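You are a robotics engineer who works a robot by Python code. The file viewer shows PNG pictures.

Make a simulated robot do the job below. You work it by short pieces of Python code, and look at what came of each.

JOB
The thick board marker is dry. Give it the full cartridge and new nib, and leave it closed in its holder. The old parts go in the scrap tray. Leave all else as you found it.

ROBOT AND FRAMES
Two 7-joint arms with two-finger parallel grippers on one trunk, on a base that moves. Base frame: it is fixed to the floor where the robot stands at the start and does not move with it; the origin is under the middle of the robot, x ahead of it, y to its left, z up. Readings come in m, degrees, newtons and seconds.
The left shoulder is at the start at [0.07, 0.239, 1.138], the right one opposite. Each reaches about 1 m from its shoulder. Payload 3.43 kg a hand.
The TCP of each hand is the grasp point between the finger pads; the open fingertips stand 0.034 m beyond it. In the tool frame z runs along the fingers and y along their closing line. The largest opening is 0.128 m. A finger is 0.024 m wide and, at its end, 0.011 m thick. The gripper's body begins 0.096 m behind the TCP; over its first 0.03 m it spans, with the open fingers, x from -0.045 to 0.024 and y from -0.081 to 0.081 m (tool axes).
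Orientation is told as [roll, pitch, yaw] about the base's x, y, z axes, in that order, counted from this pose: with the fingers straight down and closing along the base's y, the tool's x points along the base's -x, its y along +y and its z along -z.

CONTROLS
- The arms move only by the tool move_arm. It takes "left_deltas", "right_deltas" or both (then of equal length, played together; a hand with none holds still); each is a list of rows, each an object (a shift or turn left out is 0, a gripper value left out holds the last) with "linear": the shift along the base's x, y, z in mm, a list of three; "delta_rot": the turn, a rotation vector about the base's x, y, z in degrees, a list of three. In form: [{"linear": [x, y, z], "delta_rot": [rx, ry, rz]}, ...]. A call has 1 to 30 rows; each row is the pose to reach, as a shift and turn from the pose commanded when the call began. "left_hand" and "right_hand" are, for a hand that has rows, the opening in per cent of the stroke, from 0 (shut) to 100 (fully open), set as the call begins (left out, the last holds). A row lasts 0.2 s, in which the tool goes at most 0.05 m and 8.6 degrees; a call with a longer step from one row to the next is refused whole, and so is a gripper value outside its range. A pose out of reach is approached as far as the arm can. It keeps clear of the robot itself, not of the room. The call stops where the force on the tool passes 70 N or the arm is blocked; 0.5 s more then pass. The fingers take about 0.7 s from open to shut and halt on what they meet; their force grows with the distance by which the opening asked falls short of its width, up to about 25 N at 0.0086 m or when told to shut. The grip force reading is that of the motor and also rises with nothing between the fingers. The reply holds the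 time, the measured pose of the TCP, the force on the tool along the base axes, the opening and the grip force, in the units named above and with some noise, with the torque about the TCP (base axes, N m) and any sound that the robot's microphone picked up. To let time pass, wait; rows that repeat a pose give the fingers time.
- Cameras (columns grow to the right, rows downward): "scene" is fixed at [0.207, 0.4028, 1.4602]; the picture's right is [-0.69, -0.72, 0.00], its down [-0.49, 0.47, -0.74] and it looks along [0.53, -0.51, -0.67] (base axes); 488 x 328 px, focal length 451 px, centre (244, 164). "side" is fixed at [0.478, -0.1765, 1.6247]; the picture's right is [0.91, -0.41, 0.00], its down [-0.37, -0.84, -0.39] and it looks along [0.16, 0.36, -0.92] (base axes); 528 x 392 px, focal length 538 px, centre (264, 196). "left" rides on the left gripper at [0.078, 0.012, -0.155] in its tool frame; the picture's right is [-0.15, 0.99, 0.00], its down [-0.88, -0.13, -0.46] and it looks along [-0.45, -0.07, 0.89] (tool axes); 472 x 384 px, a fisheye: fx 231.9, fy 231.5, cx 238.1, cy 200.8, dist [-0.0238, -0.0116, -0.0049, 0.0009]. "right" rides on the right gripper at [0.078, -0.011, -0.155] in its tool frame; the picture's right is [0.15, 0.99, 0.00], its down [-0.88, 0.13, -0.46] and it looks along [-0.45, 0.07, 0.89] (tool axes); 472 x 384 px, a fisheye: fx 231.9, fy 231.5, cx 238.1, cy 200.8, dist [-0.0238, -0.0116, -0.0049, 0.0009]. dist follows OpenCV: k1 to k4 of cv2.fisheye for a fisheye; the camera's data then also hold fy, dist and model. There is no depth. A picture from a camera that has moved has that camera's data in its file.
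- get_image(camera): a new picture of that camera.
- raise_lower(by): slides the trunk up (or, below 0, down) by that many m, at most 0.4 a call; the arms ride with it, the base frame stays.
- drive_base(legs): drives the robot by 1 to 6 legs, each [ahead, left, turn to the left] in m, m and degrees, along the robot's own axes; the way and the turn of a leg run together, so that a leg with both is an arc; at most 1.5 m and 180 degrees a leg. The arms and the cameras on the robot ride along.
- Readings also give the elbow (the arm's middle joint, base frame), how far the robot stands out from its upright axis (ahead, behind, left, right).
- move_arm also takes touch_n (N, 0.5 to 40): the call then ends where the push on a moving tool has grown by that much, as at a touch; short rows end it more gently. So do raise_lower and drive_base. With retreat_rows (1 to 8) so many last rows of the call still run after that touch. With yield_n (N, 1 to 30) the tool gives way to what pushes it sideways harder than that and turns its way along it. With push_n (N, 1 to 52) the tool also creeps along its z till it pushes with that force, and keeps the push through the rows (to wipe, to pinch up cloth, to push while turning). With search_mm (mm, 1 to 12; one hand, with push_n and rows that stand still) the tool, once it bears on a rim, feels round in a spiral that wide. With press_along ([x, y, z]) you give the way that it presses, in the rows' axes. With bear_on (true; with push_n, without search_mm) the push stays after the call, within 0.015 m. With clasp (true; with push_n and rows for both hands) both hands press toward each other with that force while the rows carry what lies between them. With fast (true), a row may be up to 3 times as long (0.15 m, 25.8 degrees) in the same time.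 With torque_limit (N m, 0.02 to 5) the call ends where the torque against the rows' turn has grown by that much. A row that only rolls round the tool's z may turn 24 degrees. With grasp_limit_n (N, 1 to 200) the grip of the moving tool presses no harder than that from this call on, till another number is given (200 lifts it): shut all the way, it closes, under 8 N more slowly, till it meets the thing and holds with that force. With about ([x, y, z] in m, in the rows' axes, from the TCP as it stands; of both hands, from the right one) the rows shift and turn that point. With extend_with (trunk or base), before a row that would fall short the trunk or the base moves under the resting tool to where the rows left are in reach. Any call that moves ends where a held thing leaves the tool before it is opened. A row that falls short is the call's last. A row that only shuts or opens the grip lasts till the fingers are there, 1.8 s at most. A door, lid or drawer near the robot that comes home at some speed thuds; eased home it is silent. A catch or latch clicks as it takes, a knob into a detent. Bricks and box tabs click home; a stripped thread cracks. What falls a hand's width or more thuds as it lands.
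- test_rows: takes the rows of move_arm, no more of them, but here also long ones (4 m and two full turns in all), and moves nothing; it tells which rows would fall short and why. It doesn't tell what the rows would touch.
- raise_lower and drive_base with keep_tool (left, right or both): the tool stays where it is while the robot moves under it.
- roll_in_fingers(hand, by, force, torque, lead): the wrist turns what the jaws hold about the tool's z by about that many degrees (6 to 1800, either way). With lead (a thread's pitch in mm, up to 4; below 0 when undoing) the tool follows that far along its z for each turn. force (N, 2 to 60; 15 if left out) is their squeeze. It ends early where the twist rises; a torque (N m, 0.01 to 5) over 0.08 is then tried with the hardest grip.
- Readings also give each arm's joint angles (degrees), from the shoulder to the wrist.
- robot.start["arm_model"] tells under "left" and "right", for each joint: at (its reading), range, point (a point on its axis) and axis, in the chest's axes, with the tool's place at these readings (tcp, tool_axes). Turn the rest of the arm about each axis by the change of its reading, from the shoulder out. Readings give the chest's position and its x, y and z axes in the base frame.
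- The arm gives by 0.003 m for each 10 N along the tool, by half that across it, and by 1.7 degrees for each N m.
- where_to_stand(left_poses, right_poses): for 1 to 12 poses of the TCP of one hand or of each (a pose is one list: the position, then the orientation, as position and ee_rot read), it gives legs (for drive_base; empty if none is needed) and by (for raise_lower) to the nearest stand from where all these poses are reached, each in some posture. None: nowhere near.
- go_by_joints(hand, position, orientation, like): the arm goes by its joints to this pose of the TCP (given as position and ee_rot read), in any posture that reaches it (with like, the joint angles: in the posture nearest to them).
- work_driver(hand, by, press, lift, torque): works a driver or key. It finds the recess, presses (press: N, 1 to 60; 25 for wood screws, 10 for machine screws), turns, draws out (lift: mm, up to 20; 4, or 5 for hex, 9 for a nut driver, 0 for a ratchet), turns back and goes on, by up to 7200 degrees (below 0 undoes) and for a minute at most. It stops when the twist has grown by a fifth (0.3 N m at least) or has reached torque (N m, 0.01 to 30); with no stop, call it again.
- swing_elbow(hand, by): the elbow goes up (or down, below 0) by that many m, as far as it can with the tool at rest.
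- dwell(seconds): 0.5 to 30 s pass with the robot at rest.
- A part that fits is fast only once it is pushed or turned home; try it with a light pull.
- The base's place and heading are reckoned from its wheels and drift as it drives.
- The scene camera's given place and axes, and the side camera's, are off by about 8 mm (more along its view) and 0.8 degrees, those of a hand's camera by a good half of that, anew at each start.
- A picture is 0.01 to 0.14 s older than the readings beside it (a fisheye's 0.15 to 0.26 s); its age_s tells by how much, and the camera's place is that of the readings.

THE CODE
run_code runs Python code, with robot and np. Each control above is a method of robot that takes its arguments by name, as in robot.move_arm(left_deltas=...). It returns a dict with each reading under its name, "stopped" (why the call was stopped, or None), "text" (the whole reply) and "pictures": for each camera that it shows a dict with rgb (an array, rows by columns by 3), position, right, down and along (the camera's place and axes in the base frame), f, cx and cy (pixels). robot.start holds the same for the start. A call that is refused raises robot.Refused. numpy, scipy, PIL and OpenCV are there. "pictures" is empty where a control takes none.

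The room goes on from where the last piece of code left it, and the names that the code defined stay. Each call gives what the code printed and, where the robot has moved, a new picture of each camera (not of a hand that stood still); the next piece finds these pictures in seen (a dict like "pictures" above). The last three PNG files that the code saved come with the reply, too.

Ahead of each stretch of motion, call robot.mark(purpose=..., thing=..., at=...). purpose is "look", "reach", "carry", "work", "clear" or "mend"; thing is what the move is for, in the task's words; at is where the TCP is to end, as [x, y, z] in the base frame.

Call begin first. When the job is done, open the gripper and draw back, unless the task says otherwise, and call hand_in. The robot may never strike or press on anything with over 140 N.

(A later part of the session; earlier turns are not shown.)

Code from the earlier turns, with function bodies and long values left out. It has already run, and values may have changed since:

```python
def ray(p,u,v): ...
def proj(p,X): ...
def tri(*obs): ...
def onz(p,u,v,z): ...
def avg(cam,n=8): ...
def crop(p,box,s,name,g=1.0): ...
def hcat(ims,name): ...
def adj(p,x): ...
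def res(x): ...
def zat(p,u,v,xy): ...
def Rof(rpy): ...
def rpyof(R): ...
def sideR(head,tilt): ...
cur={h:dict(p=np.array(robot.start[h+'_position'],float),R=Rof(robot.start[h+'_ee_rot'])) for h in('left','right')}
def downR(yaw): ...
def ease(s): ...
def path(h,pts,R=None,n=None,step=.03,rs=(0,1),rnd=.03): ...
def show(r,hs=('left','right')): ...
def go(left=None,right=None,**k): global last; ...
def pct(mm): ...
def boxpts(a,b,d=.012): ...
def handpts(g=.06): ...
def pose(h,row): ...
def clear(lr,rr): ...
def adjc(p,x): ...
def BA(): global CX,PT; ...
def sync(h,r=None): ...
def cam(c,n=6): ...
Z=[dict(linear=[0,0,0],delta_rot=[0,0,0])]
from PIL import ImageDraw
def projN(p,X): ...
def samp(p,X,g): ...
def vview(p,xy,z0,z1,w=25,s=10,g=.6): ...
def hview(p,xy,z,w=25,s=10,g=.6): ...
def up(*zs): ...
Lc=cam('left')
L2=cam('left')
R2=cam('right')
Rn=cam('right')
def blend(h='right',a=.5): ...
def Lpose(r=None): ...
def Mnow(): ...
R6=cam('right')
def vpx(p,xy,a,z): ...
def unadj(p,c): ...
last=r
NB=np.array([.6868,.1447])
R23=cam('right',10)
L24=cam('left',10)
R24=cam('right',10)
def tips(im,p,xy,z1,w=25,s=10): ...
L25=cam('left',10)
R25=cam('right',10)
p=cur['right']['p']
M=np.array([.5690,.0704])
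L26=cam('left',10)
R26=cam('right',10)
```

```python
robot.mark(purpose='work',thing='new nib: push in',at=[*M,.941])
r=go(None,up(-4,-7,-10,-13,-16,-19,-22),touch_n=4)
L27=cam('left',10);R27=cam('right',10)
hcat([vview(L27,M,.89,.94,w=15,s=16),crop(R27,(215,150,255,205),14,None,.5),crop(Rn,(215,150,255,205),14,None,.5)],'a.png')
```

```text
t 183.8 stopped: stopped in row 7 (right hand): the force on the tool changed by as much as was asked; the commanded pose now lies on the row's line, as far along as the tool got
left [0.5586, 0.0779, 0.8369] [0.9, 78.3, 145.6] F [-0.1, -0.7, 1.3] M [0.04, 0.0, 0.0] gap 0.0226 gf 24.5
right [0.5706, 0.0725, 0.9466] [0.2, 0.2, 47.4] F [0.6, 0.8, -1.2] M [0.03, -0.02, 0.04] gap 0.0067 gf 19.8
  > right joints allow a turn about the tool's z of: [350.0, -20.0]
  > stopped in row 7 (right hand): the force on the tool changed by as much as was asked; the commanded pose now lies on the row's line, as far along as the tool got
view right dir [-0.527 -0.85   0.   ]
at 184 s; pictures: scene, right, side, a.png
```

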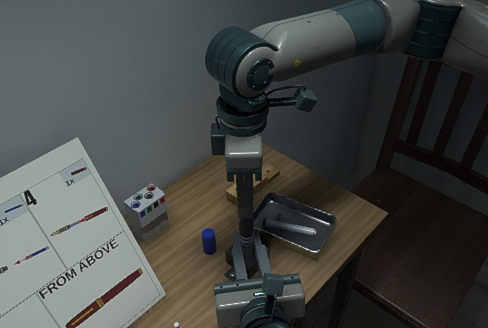

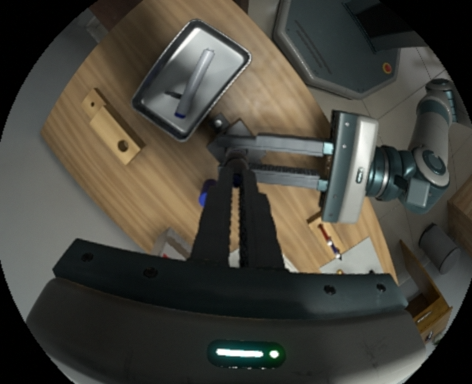

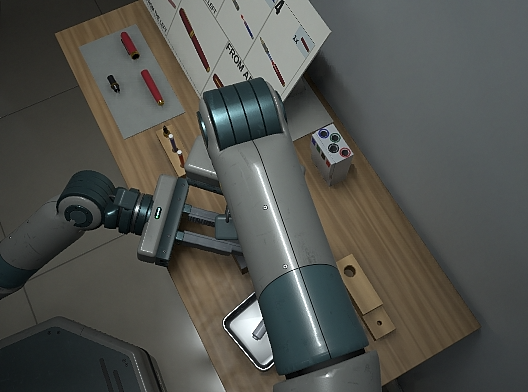

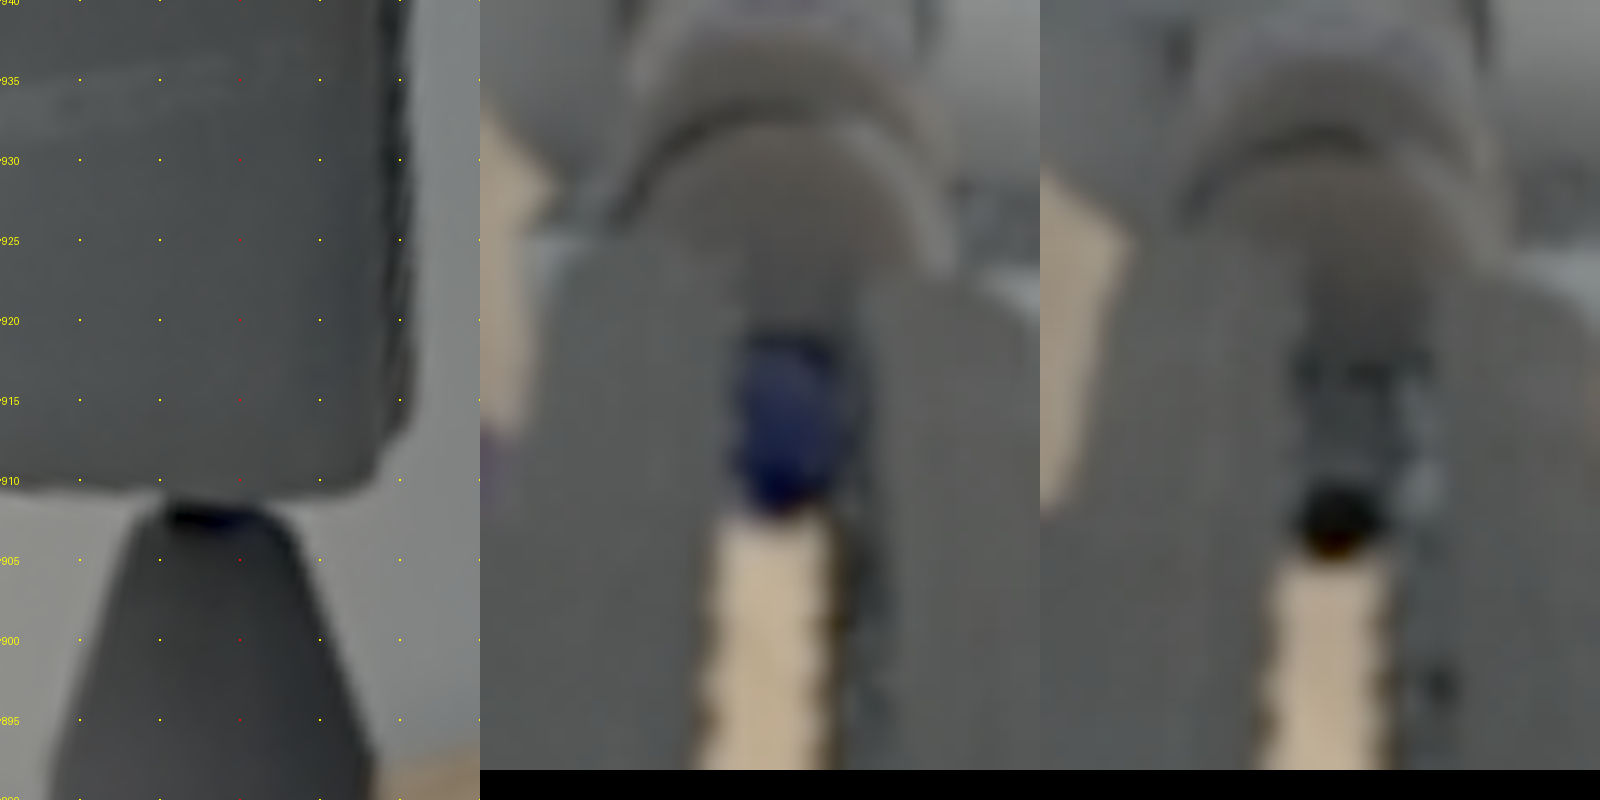

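```python
r=go(None,Z*6,push_n=12)
L28=cam('left',10);R28=cam('right',10)
hcat([vview(L28,M,.89,.94,w=15,s=16),crop(R28,(215,150,255,205),14,None,.5),crop(Rn,(215,150,255,205),14,None,.5)],'a.png')
```

```text
t 185.2 stopped: None
left [0.5584, 0.078, 0.8366] [0.9, 78.1, 145.8] F [2.1, 0.8, -1.3] M [0.02, -0.02, -0.03] gap 0.0226 gf 24.8
right [0.5698, 0.0709, 0.944] [0.2, 0.1, 47.4] F [0.7, -1.0, 12.3] M [-0.07, -0.03, 0.0] gap 0.0067 gf 19.3
  > right joints allow a turn about the tool's z of: [310.0, -20.0]
  > heard: snap
view right dir [-0.526 -0.851  0.   ]
at 185 s; pictures: scene, right, side, a.png
```

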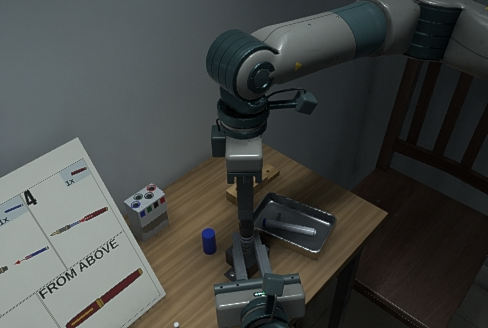

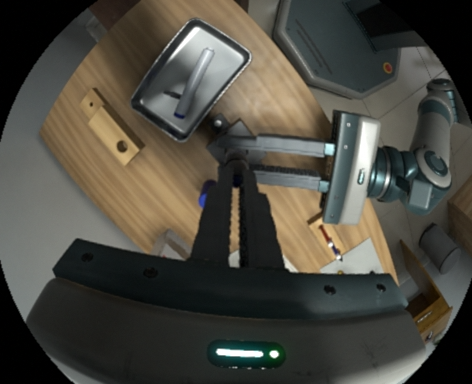

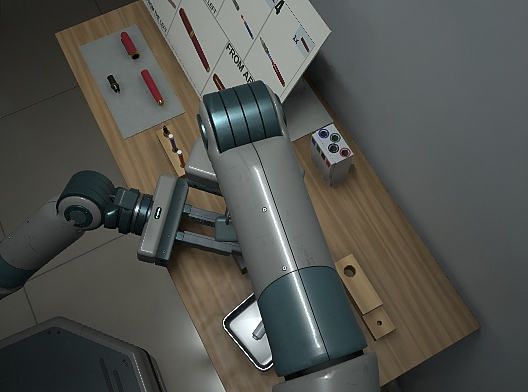

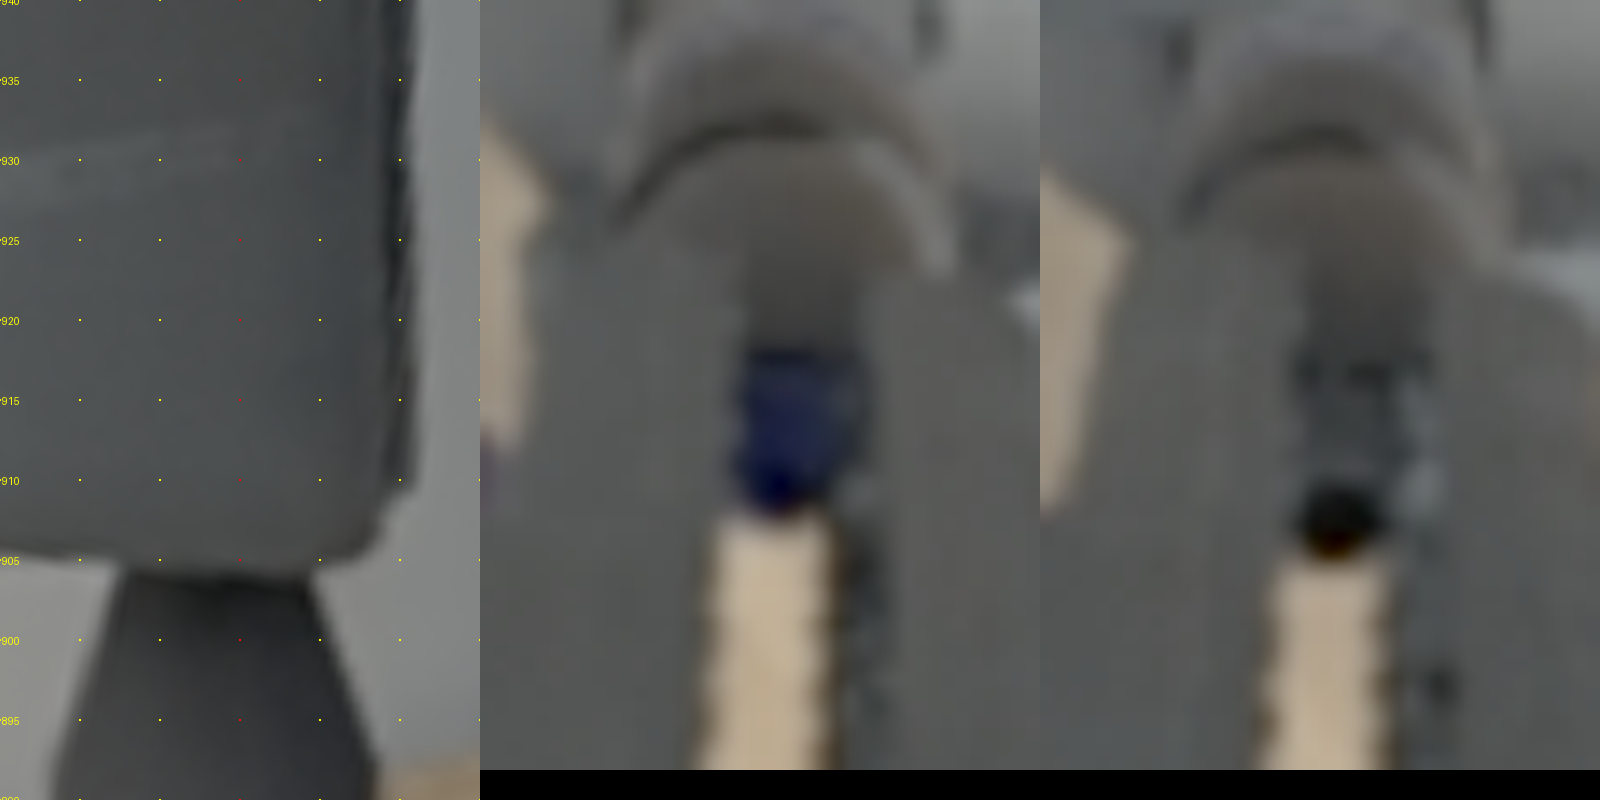

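```python
robot.mark(purpose='work',thing='new nib: light pull to check',at=list(cur['right']['p']))
r=go(None,Z*5,push_n=1.5,press_along=[0,0,1])
L29=cam('left',10);R29=cam('right',10)
hcat([vview(L28,M,.89,.94,w=15,s=16),vview(L29,M,.89,.94,w=15,s=16),crop(R29,(215,150,255,205),14,None,.5)],'a.png')
```

```text
t 186.5 stopped: None
left [0.5584, 0.0785, 0.8373] [0.7, 78.2, 145.6] F [-0.7, -1.0, 2.4] M [0.01, 0.01, 0.01] gap 0.0226 gf 24.5
right [0.5693, 0.0705, 0.9466] [0.2, 0.2, 47.4] F [-1.0, 1.6, -3.2] M [0.03, -0.02, 0.0] gap 0.0067 gf 19.6
  > right joints allow a turn about the tool's z of: [350.0, -20.0]
view right dir [-0.526 -0.851  0.   ]
view right dir [-0.514 -0.858  0.   ]
at 186 s; pictures: scene, right, side, a.png
```

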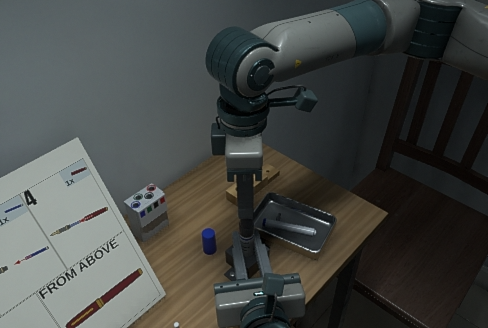

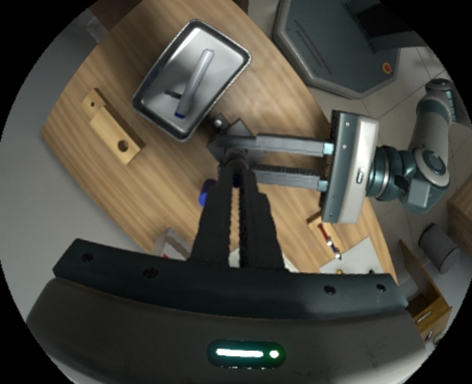

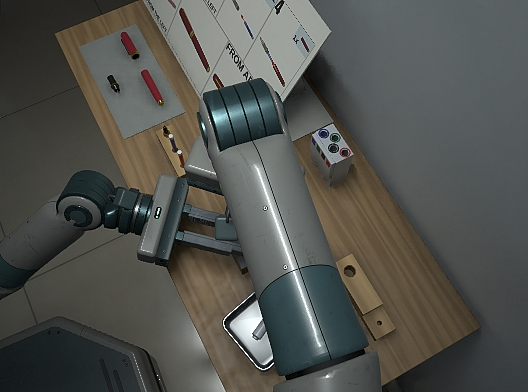

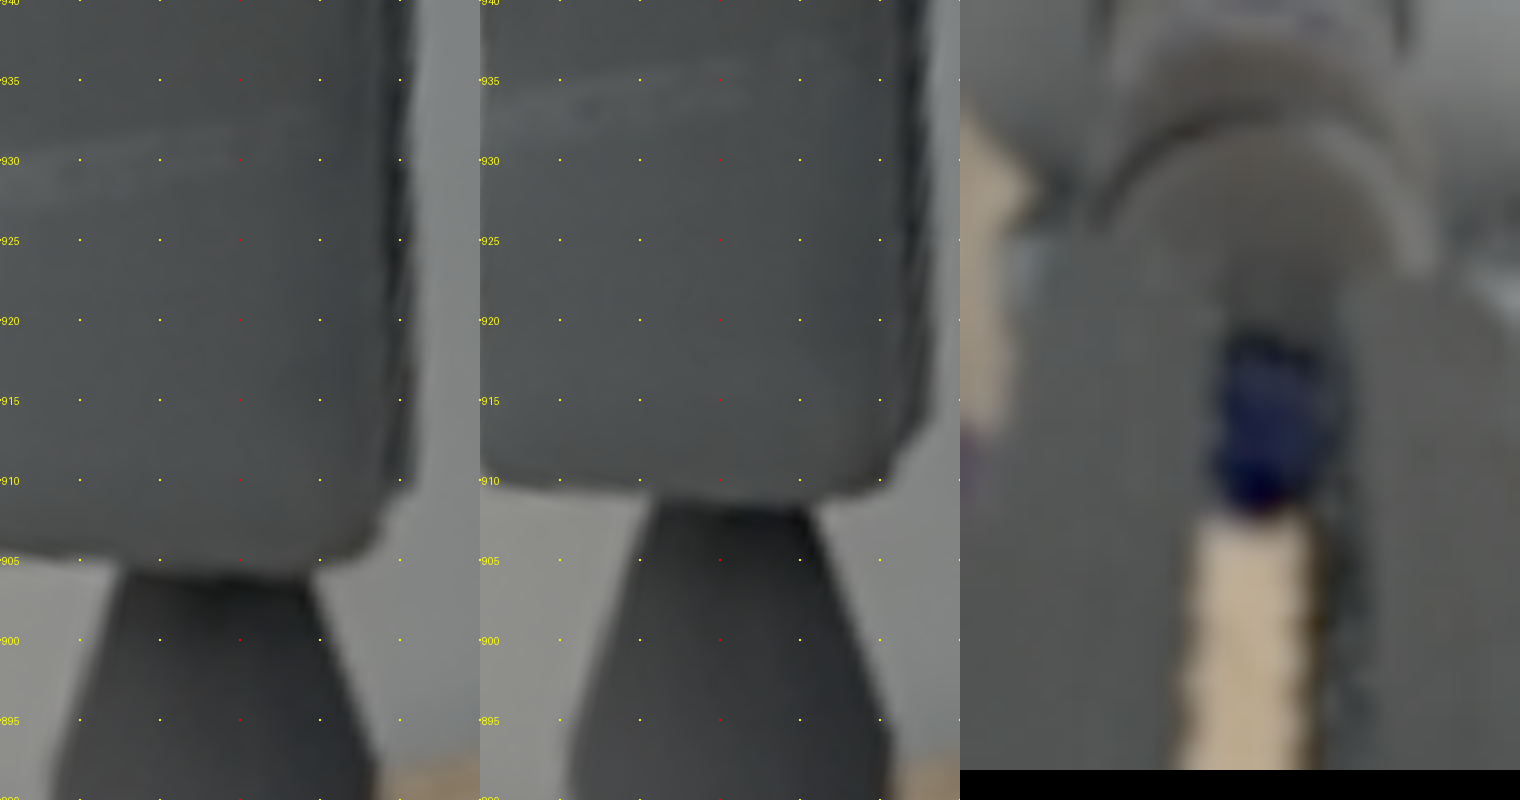

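```python
robot.mark(purpose='work',thing='new nib: press home',at=[*M,.943])
r=go(None,Z*6,push_n=14)
L30=cam('left',10);R30=cam('right',10)
hcat([crop(p_,(205,80,275,150),8,None,.5) for p_ in (L28,L29,L30)],'a.png')
hcat([crop(p_,(215,150,255,205),12,None,.5) for p_ in (R28,R29,R30)],'b.png')
```

```text
t 188.0 stopped: None
left [0.5566, 0.0774, 0.8361] [0.9, 78.1, 145.7] F [0.4, -0.1, -0.8] M [0.08, 0.02, 0.0] gap 0.0226 gf 24.9
right [0.5703, 0.0703, 0.9427] [0.2, 0.0, 47.4] F [0.2, 1.4, 14.1] M [0.01, 0.01, -0.02] gap 0.0067 gf 19.9
  > right joints allow a turn about the tool's z of: [310.0, -20.0]
at 188 s; pictures: scene, right, side, a.png, b.png
```

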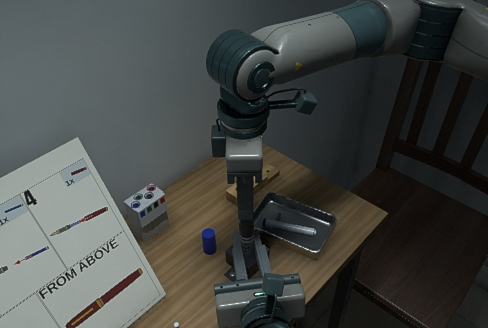

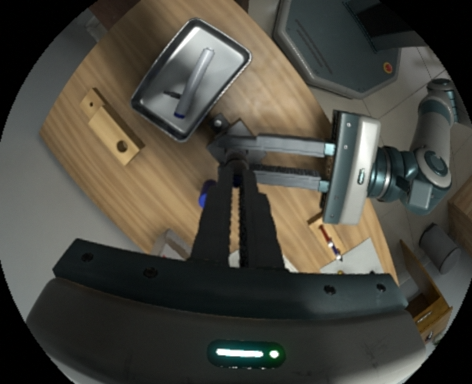

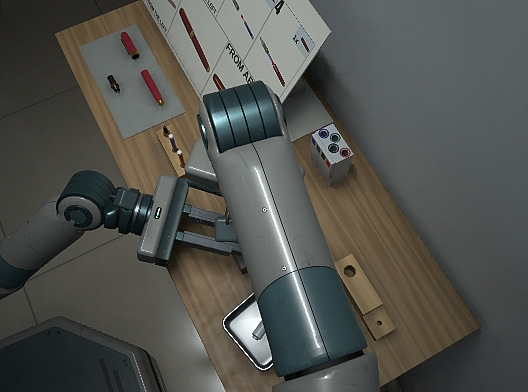

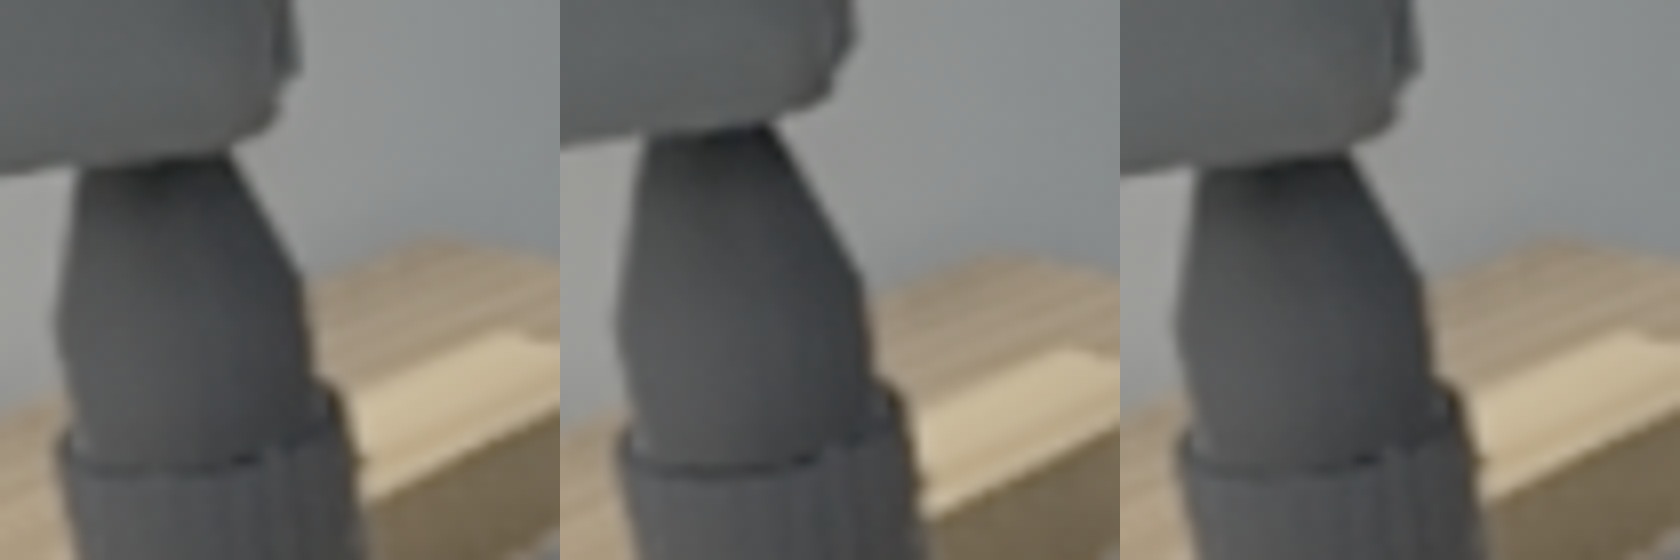

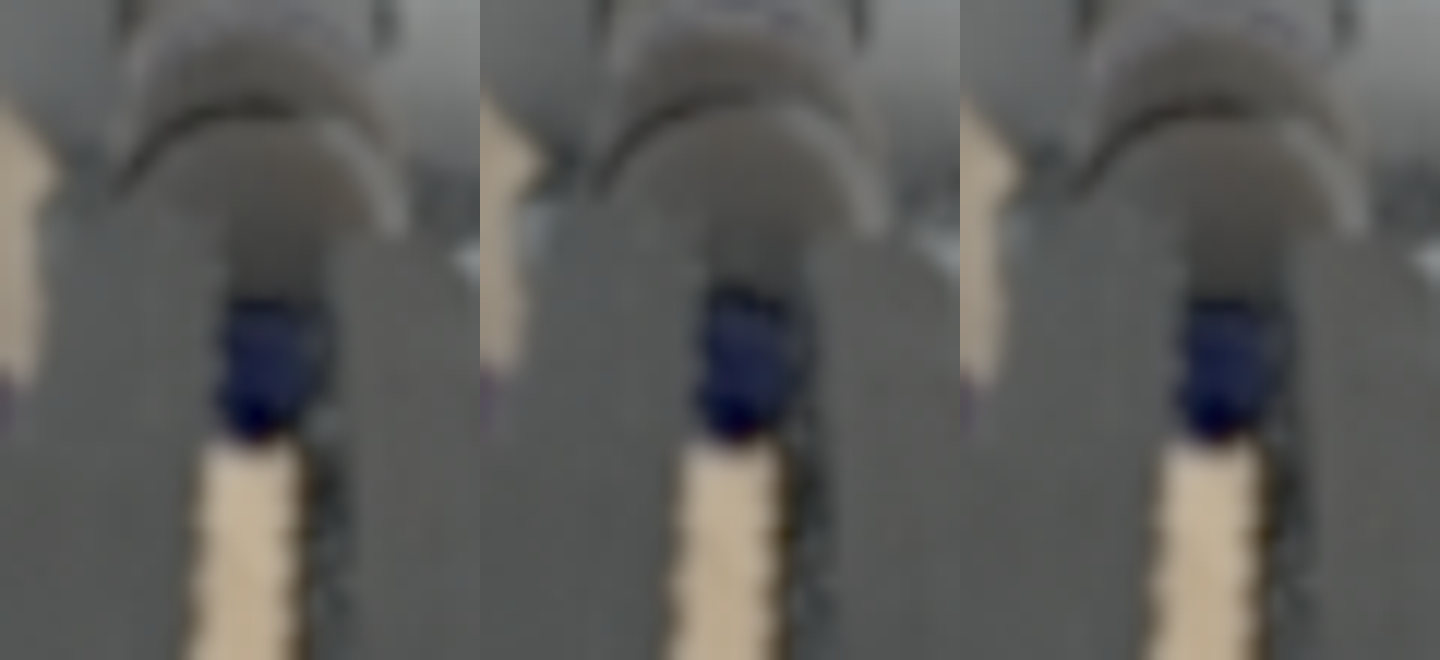

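```python
print(onz(R23,260.5,108,.827),onz(R25,262.7,112,.827),onz(R6,262.5,98.5,.827))
robot.mark(purpose='clear',thing='new nib',at=list(cur['right']['p']))
go(None,Z,right_hand=pct(42));sync('right')
p=cur['right']['p'];CAP=np.array([.6375,.1030])
robot.mark(purpose='reach',thing='marker cap',at=[*CAP,.829])
r=go(None,path('right',[[p[0],p[1],.975],[.612,.091,.975],[*CAP,.90],[*CAP,.829]],downR(42),rnd=.022,n=12))
L31=cam('left',10);R31=cam('right',10)
hcat([crop(L2,(200,55,270,150),7,None,.6),crop(L31,(200,55,270,150),7,None,.6),crop(R31,(260,60,350,160),7,None,.6)],'a.png')
hcat([crop(R2,(205,150,270,220),9,None,.6),crop(R31,(205,150,270,220),9,None,.6)],'b.png')
```

```text
[0.6356 0.1026 0.827 ] [0.6372 0.1017 0.827 ] [0.6364 0.0998 0.827 ]
t 189.7 stopped: None
left [0.5566, 0.0776, 0.8362] [1.0, 78.1, 145.8] F [-0.5, 0.0, -0.7] M [0.01, 0.04, -0.03] gap 0.0226 gf 25.5
right [0.572, 0.0714, 0.9437] [0.3, 0.3, 47.4] F [0.9, -0.1, 0.8] M [0.01, 0.01, 0.0] gap 0.0418 gf 0.0
  > right joints allow a turn about the tool's z of: [310.0, -20.0]
t 192.6 stopped: None
left [0.5566, 0.0776, 0.8362] [1.1, 78.2, 146.0] F [-0.6, -0.9, 0.7] M [0.01, 0.0, -0.05] gap 0.0226 gf 25.0
right [0.6345, 0.1025, 0.8234] [-0.3, 0.0, 42.0] F [0.5, -0.2, 0.4] M [-0.02, 0.01, -0.01] gap 0.0418 gf 0.1
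  > right joints allow a turn about the tool's z of: [330.0, -20.0]
at 193 s; pictures: scene, right, side, a.png, b.png
```

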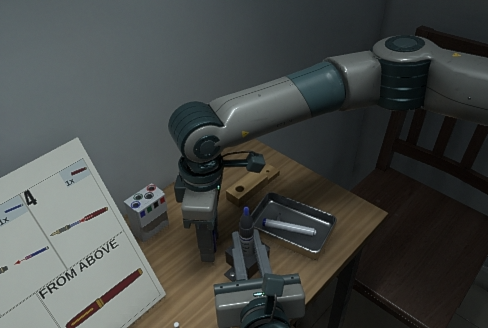

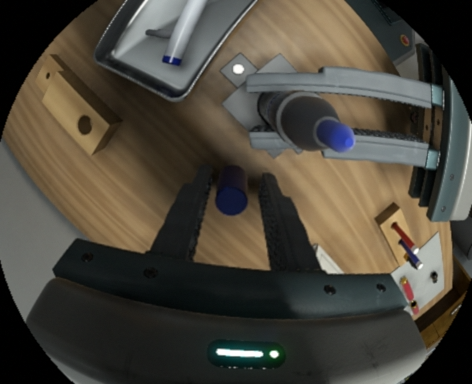

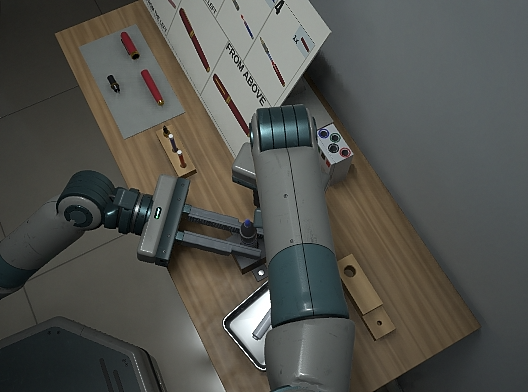

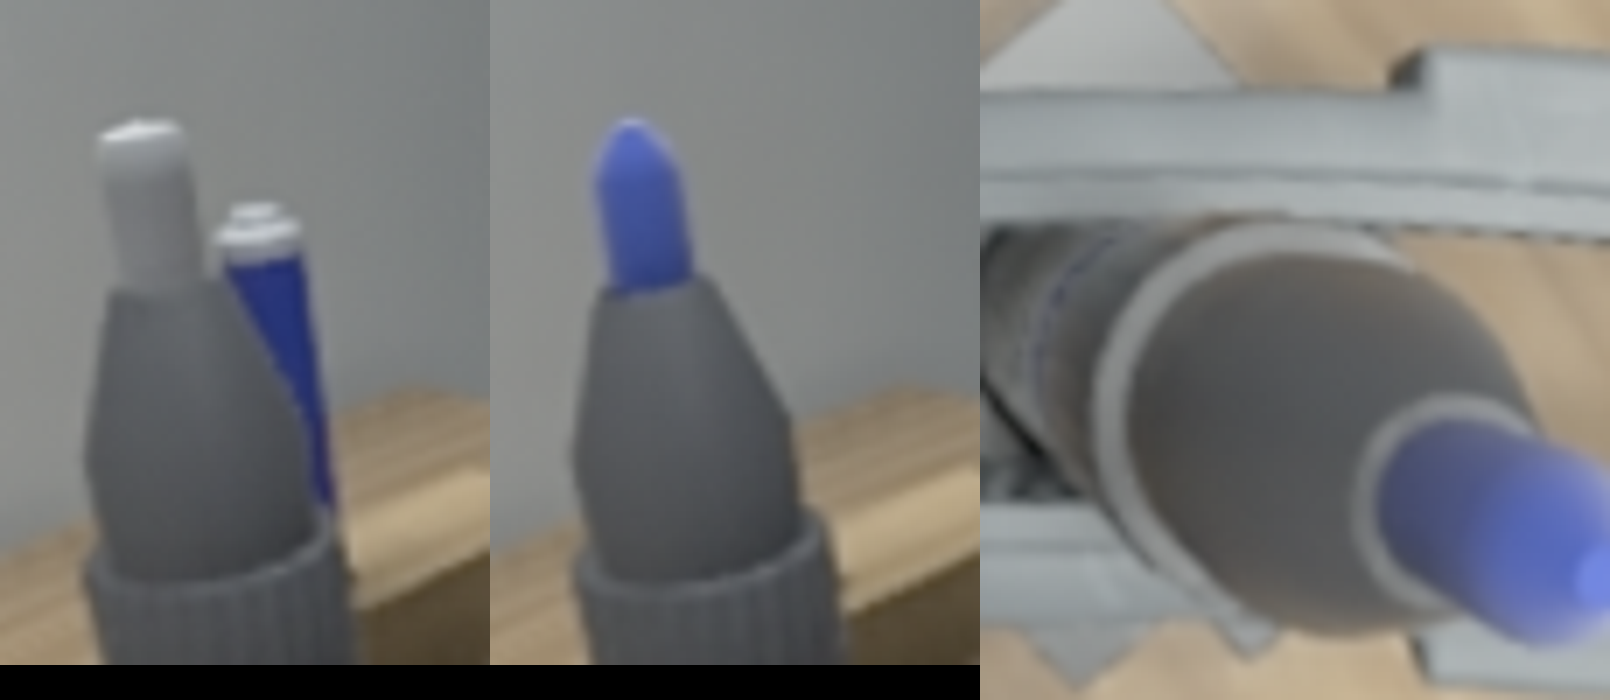

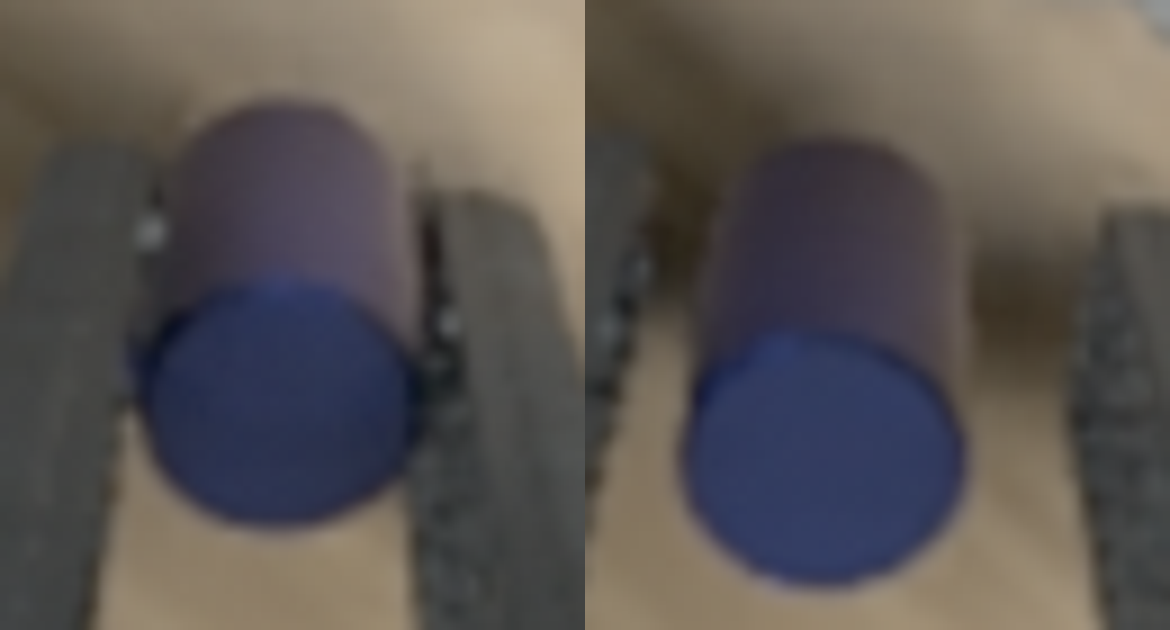

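```python
sync('right')
go(None,[dict(linear=[3.7,-1.1,3])],right_hand=pct(34))
r=go(None,Z,right_hand=0);blend()
p=cur['right']['p'];M=np.array([.5685,.0703]);dz=p[2]-.777
robot.mark(purpose='carry',thing='marker cap onto the marker',at=[*M,.926+dz])
r=go(None,path('right',[[p[0],p[1],.93],[.615,.092,.945+dz],[*M,.945+dz],[*M,.924+dz]],downR(45),rnd=.025,n=12))
L32=cam('left');R32=cam('right')
hcat([vview(L32,M,.87,.95),crop(R32,(210,140,260,215),11,None,.6)],'a.png')
```

```text
t 193.3 stopped: None
left [0.5566, 0.0776, 0.8362] [1.1, 78.2, 146.0] F [-0.6, -0.7, 0.6] M [-0.01, 0.02, 0.0] gap 0.0226 gf 25.5
right [0.6375, 0.1022, 0.8249] [-0.2, 0.1, 41.8] F [0.4, -0.2, -0.4] M [0.02, 0.0, 0.0] gap 0.034 gf 0.1
  > right joints allow a turn about the tool's z of: [330.0, -20.0]
t 193.9 stopped: None
left [0.5566, 0.0776, 0.8362] [1.1, 78.2, 145.9] F [-0.4, -1.7, 0.1] M [-0.02, 0.01, 0.0] gap 0.0226 gf 24.8
right [0.6376, 0.1019, 0.8249] [-0.2, -0.4, 41.8] F [-1.1, 0.4, -0.8] M [0.01, 0.03, 0.03] gap 0.024 gf 24.7
  > right joints allow a turn about the tool's z of: [330.0, -20.0]
t 196.9 stopped: None
left [0.5567, 0.0776, 0.8362] [1.0, 78.2, 145.9] F [-0.5, -0.8, 0.1] M [0.0, 0.03, -0.01] gap 0.0226 gf 25.1
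right [0.5685, 0.0685, 0.9721] [0.0, 0.1, 44.5] F [-0.2, -0.1, -0.3] M [0.01, 0.04, 0.0] gap 0.024 gf 24.9
  > right joints allow a turn about the tool's z of: [350.0, -30.0]
view right dir [-0.524 -0.852  0.   ]
at 197 s; pictures: scene, right, side, a.png
```

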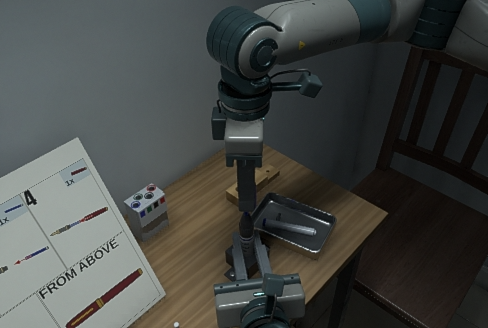

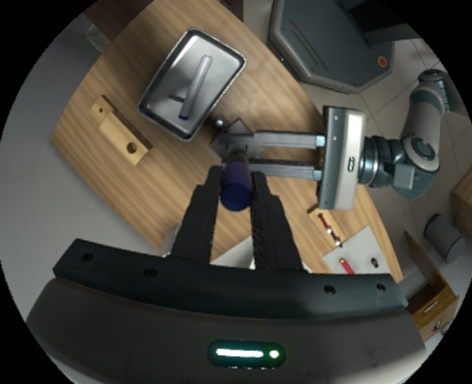

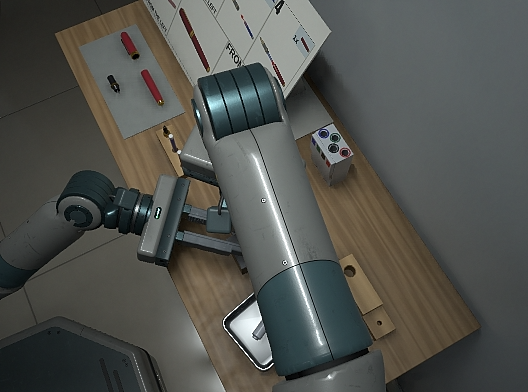

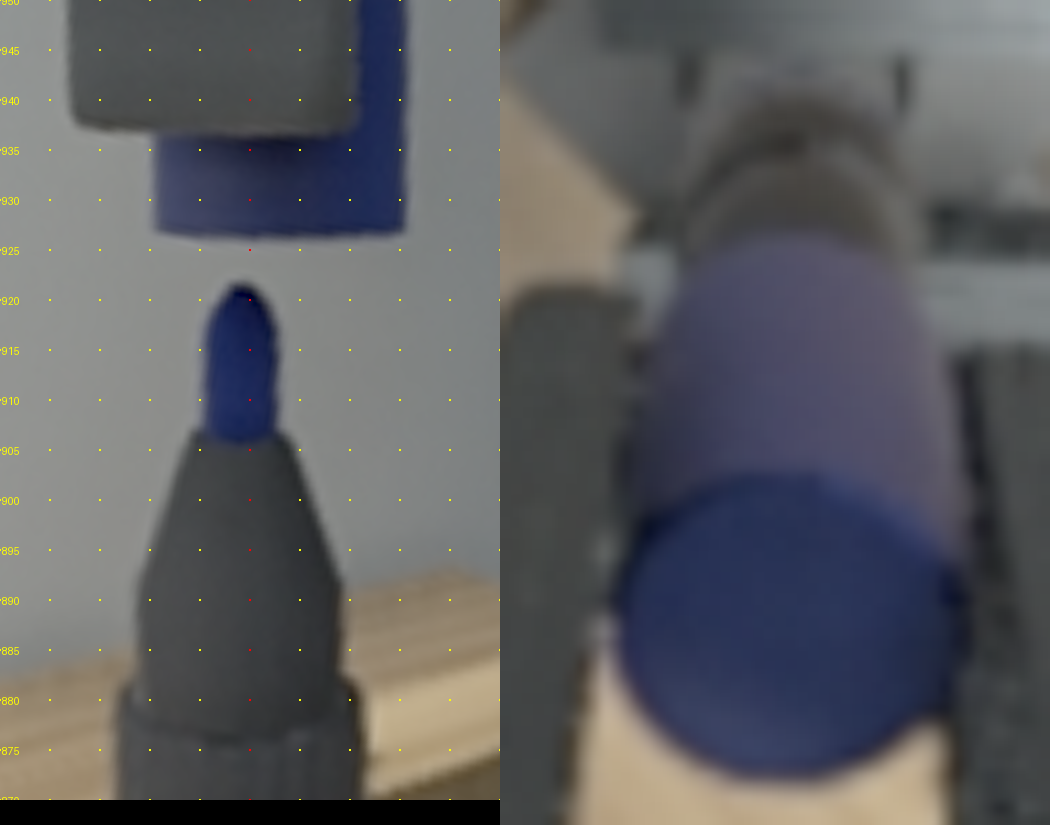

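```python
rows=[dict(linear=[2.5*f,2.6*f,-z]) for f,z in((.5,4),(1,8),(1,13),(1,18),(1,23),(1,28),(1,33),(1,38),(1,42),(1,46),(1,49))]
r=go(None,rows,touch_n=5)
L33=cam('left');R33=cam('right')
hcat([vview(L33,M,.85,.93),crop(R33,(210,140,260,215),11,None,.6)],'a.png')
```

```text
t 199.8 stopped: stopped in row 11 (right hand): the force on the tool changed by as much as was asked; the commanded pose now lies on the row's line, as far along as the tool got
left [0.5567, 0.0775, 0.8362] [1.1, 78.2, 145.9] F [0.6, 0.3, -0.5] M [0.0, 0.03, 0.01] gap 0.0226 gf 25.0
right [0.5705, 0.0718, 0.9284] [0.0, 0.1, 44.5] F [0.3, -0.6, -0.2] M [0.0, 0.03, -0.01] gap 0.024 gf 24.9
  > right joints allow a turn about the tool's z of: [310.0, -30.0]
  > stopped in row 11 (right hand): the force on the tool changed by as much as was asked; the commanded pose now lies on the row's line, as far along as the tool got
view right dir [-0.524 -0.852  0.   ]
at 200 s; pictures: scene, right, side, a.png
```

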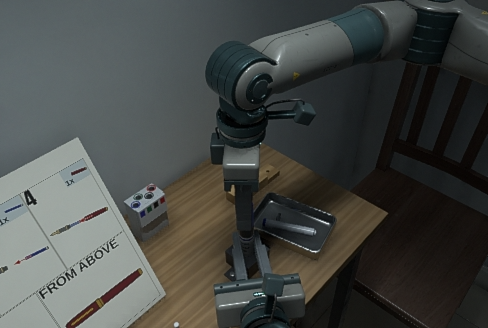

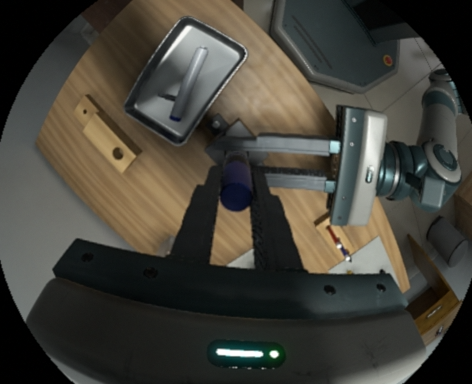

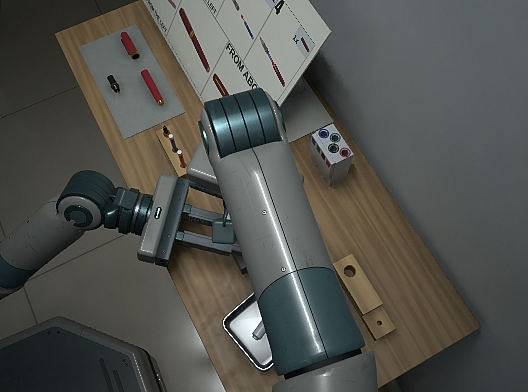

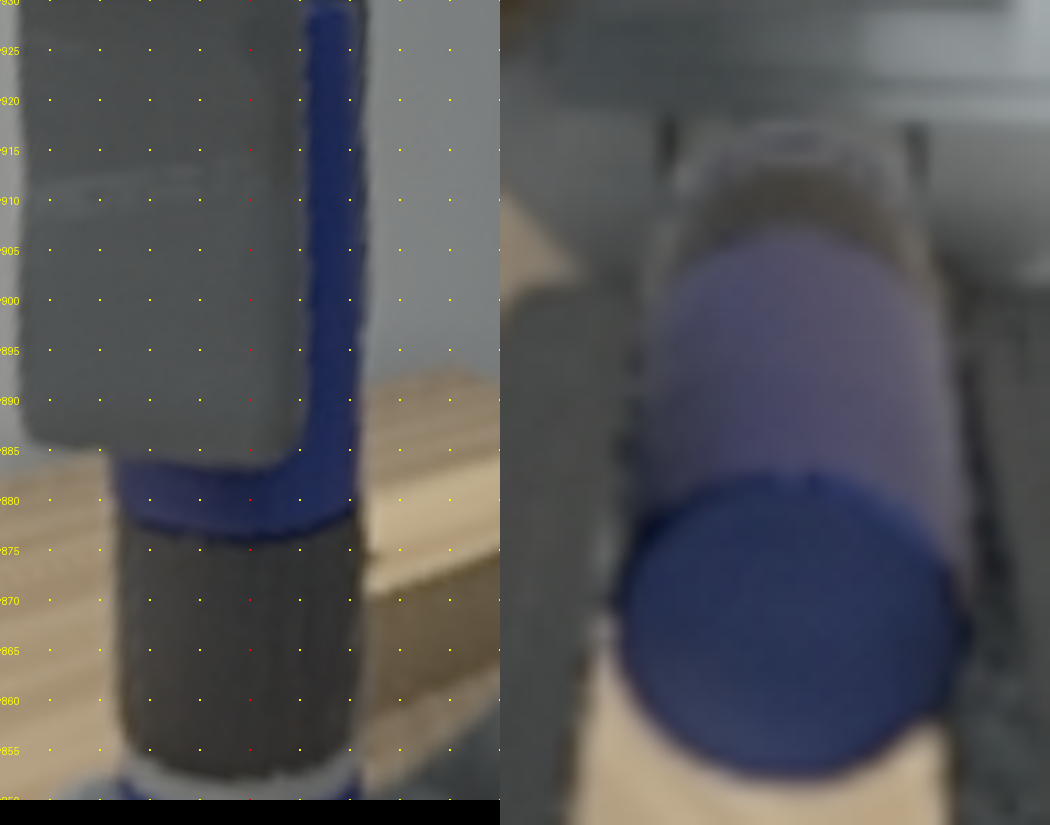

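```python
robot.mark(purpose='work',thing='marker cap: press home',at=[*M,.926])
r=go(None,Z*6,push_n=20)
L34=cam('left');R34=cam('right')
hcat([crop(p_,(200,50,275,200),6,None,.5) for p_ in (Lc,L33,L34)],'a.png')
```

```text
t 201.2 stopped: None
left [0.5566, 0.0777, 0.836] [1.7, 78.3, 146.6] F [2.5, 2.0, -1.7] M [-0.11, 0.05, 0.0] gap 0.0226 gf 25.1
right [0.5706, 0.0729, 0.9259] [-0.3, 0.2, 44.7] F [-1.8, -2.9, 19.5] M [-0.23, 0.16, 0.0] gap 0.024 gf 24.9
  > right joints allow a turn about the tool's z of: [310.0, -30.0]
  > heard: snap
at 201 s; pictures: scene, side, a.png
```

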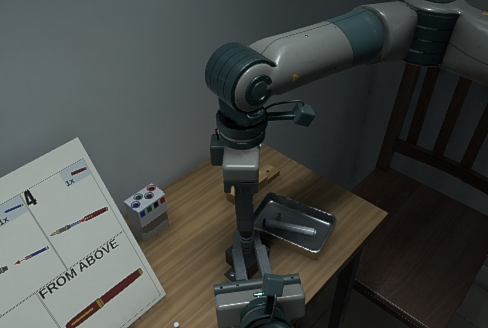

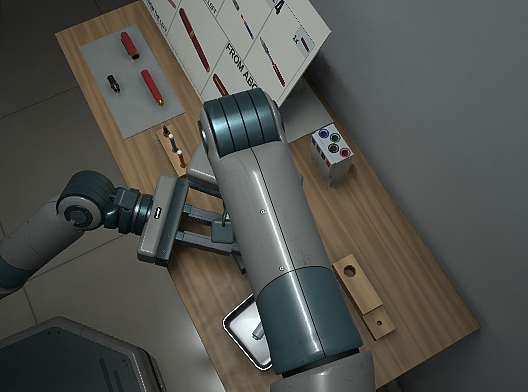

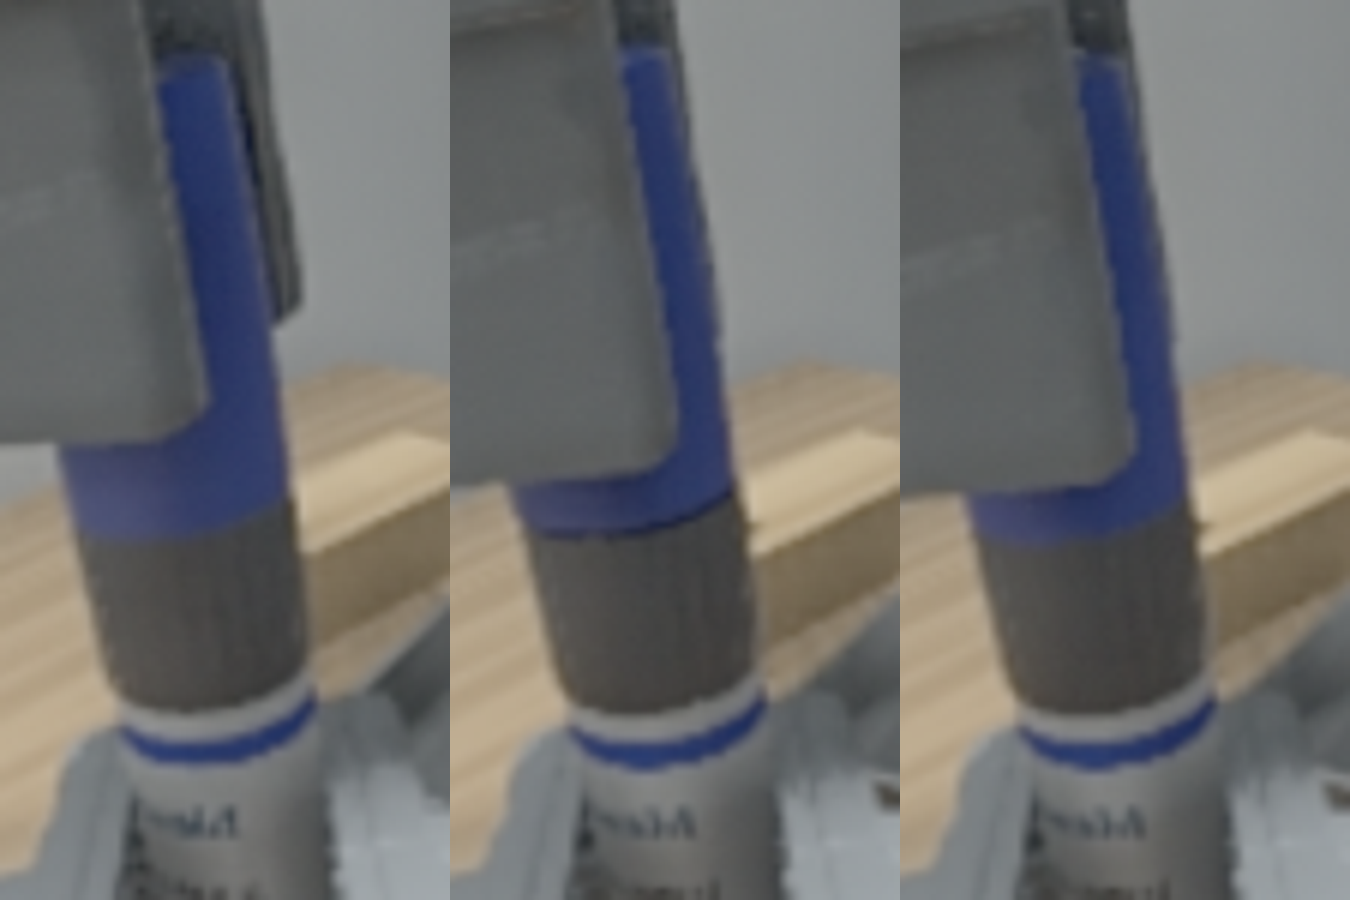

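```python
robot.mark(purpose='work',thing='marker cap: light pull to check',at=list(cur['right']['p']))
r=go(None,Z*5,push_n=1.5,press_along=[0,0,1])
L35=cam('left')
hcat([crop(p_,(200,50,275,200),6,None,.5) for p_ in (Lc,L34,L35)],'a.png')
```

```text
t 202.6 stopped: None
left [0.5571, 0.0781, 0.8388] [1.3, 78.2, 146.2] F [0.9, 0.5, 5.4] M [0.0, 0.18, -0.01] gap 0.0226 gf 25.2
right [0.5715, 0.0717, 0.9298] [-0.1, 0.2, 44.6] F [-2.5, -1.2, -4.6] M [-0.2, 0.05, 0.02] gap 0.024 gf 24.8
  > right joints allow a turn about the tool's z of: [310.0, -30.0]
at 203 s; pictures: scene, side, a.png
```

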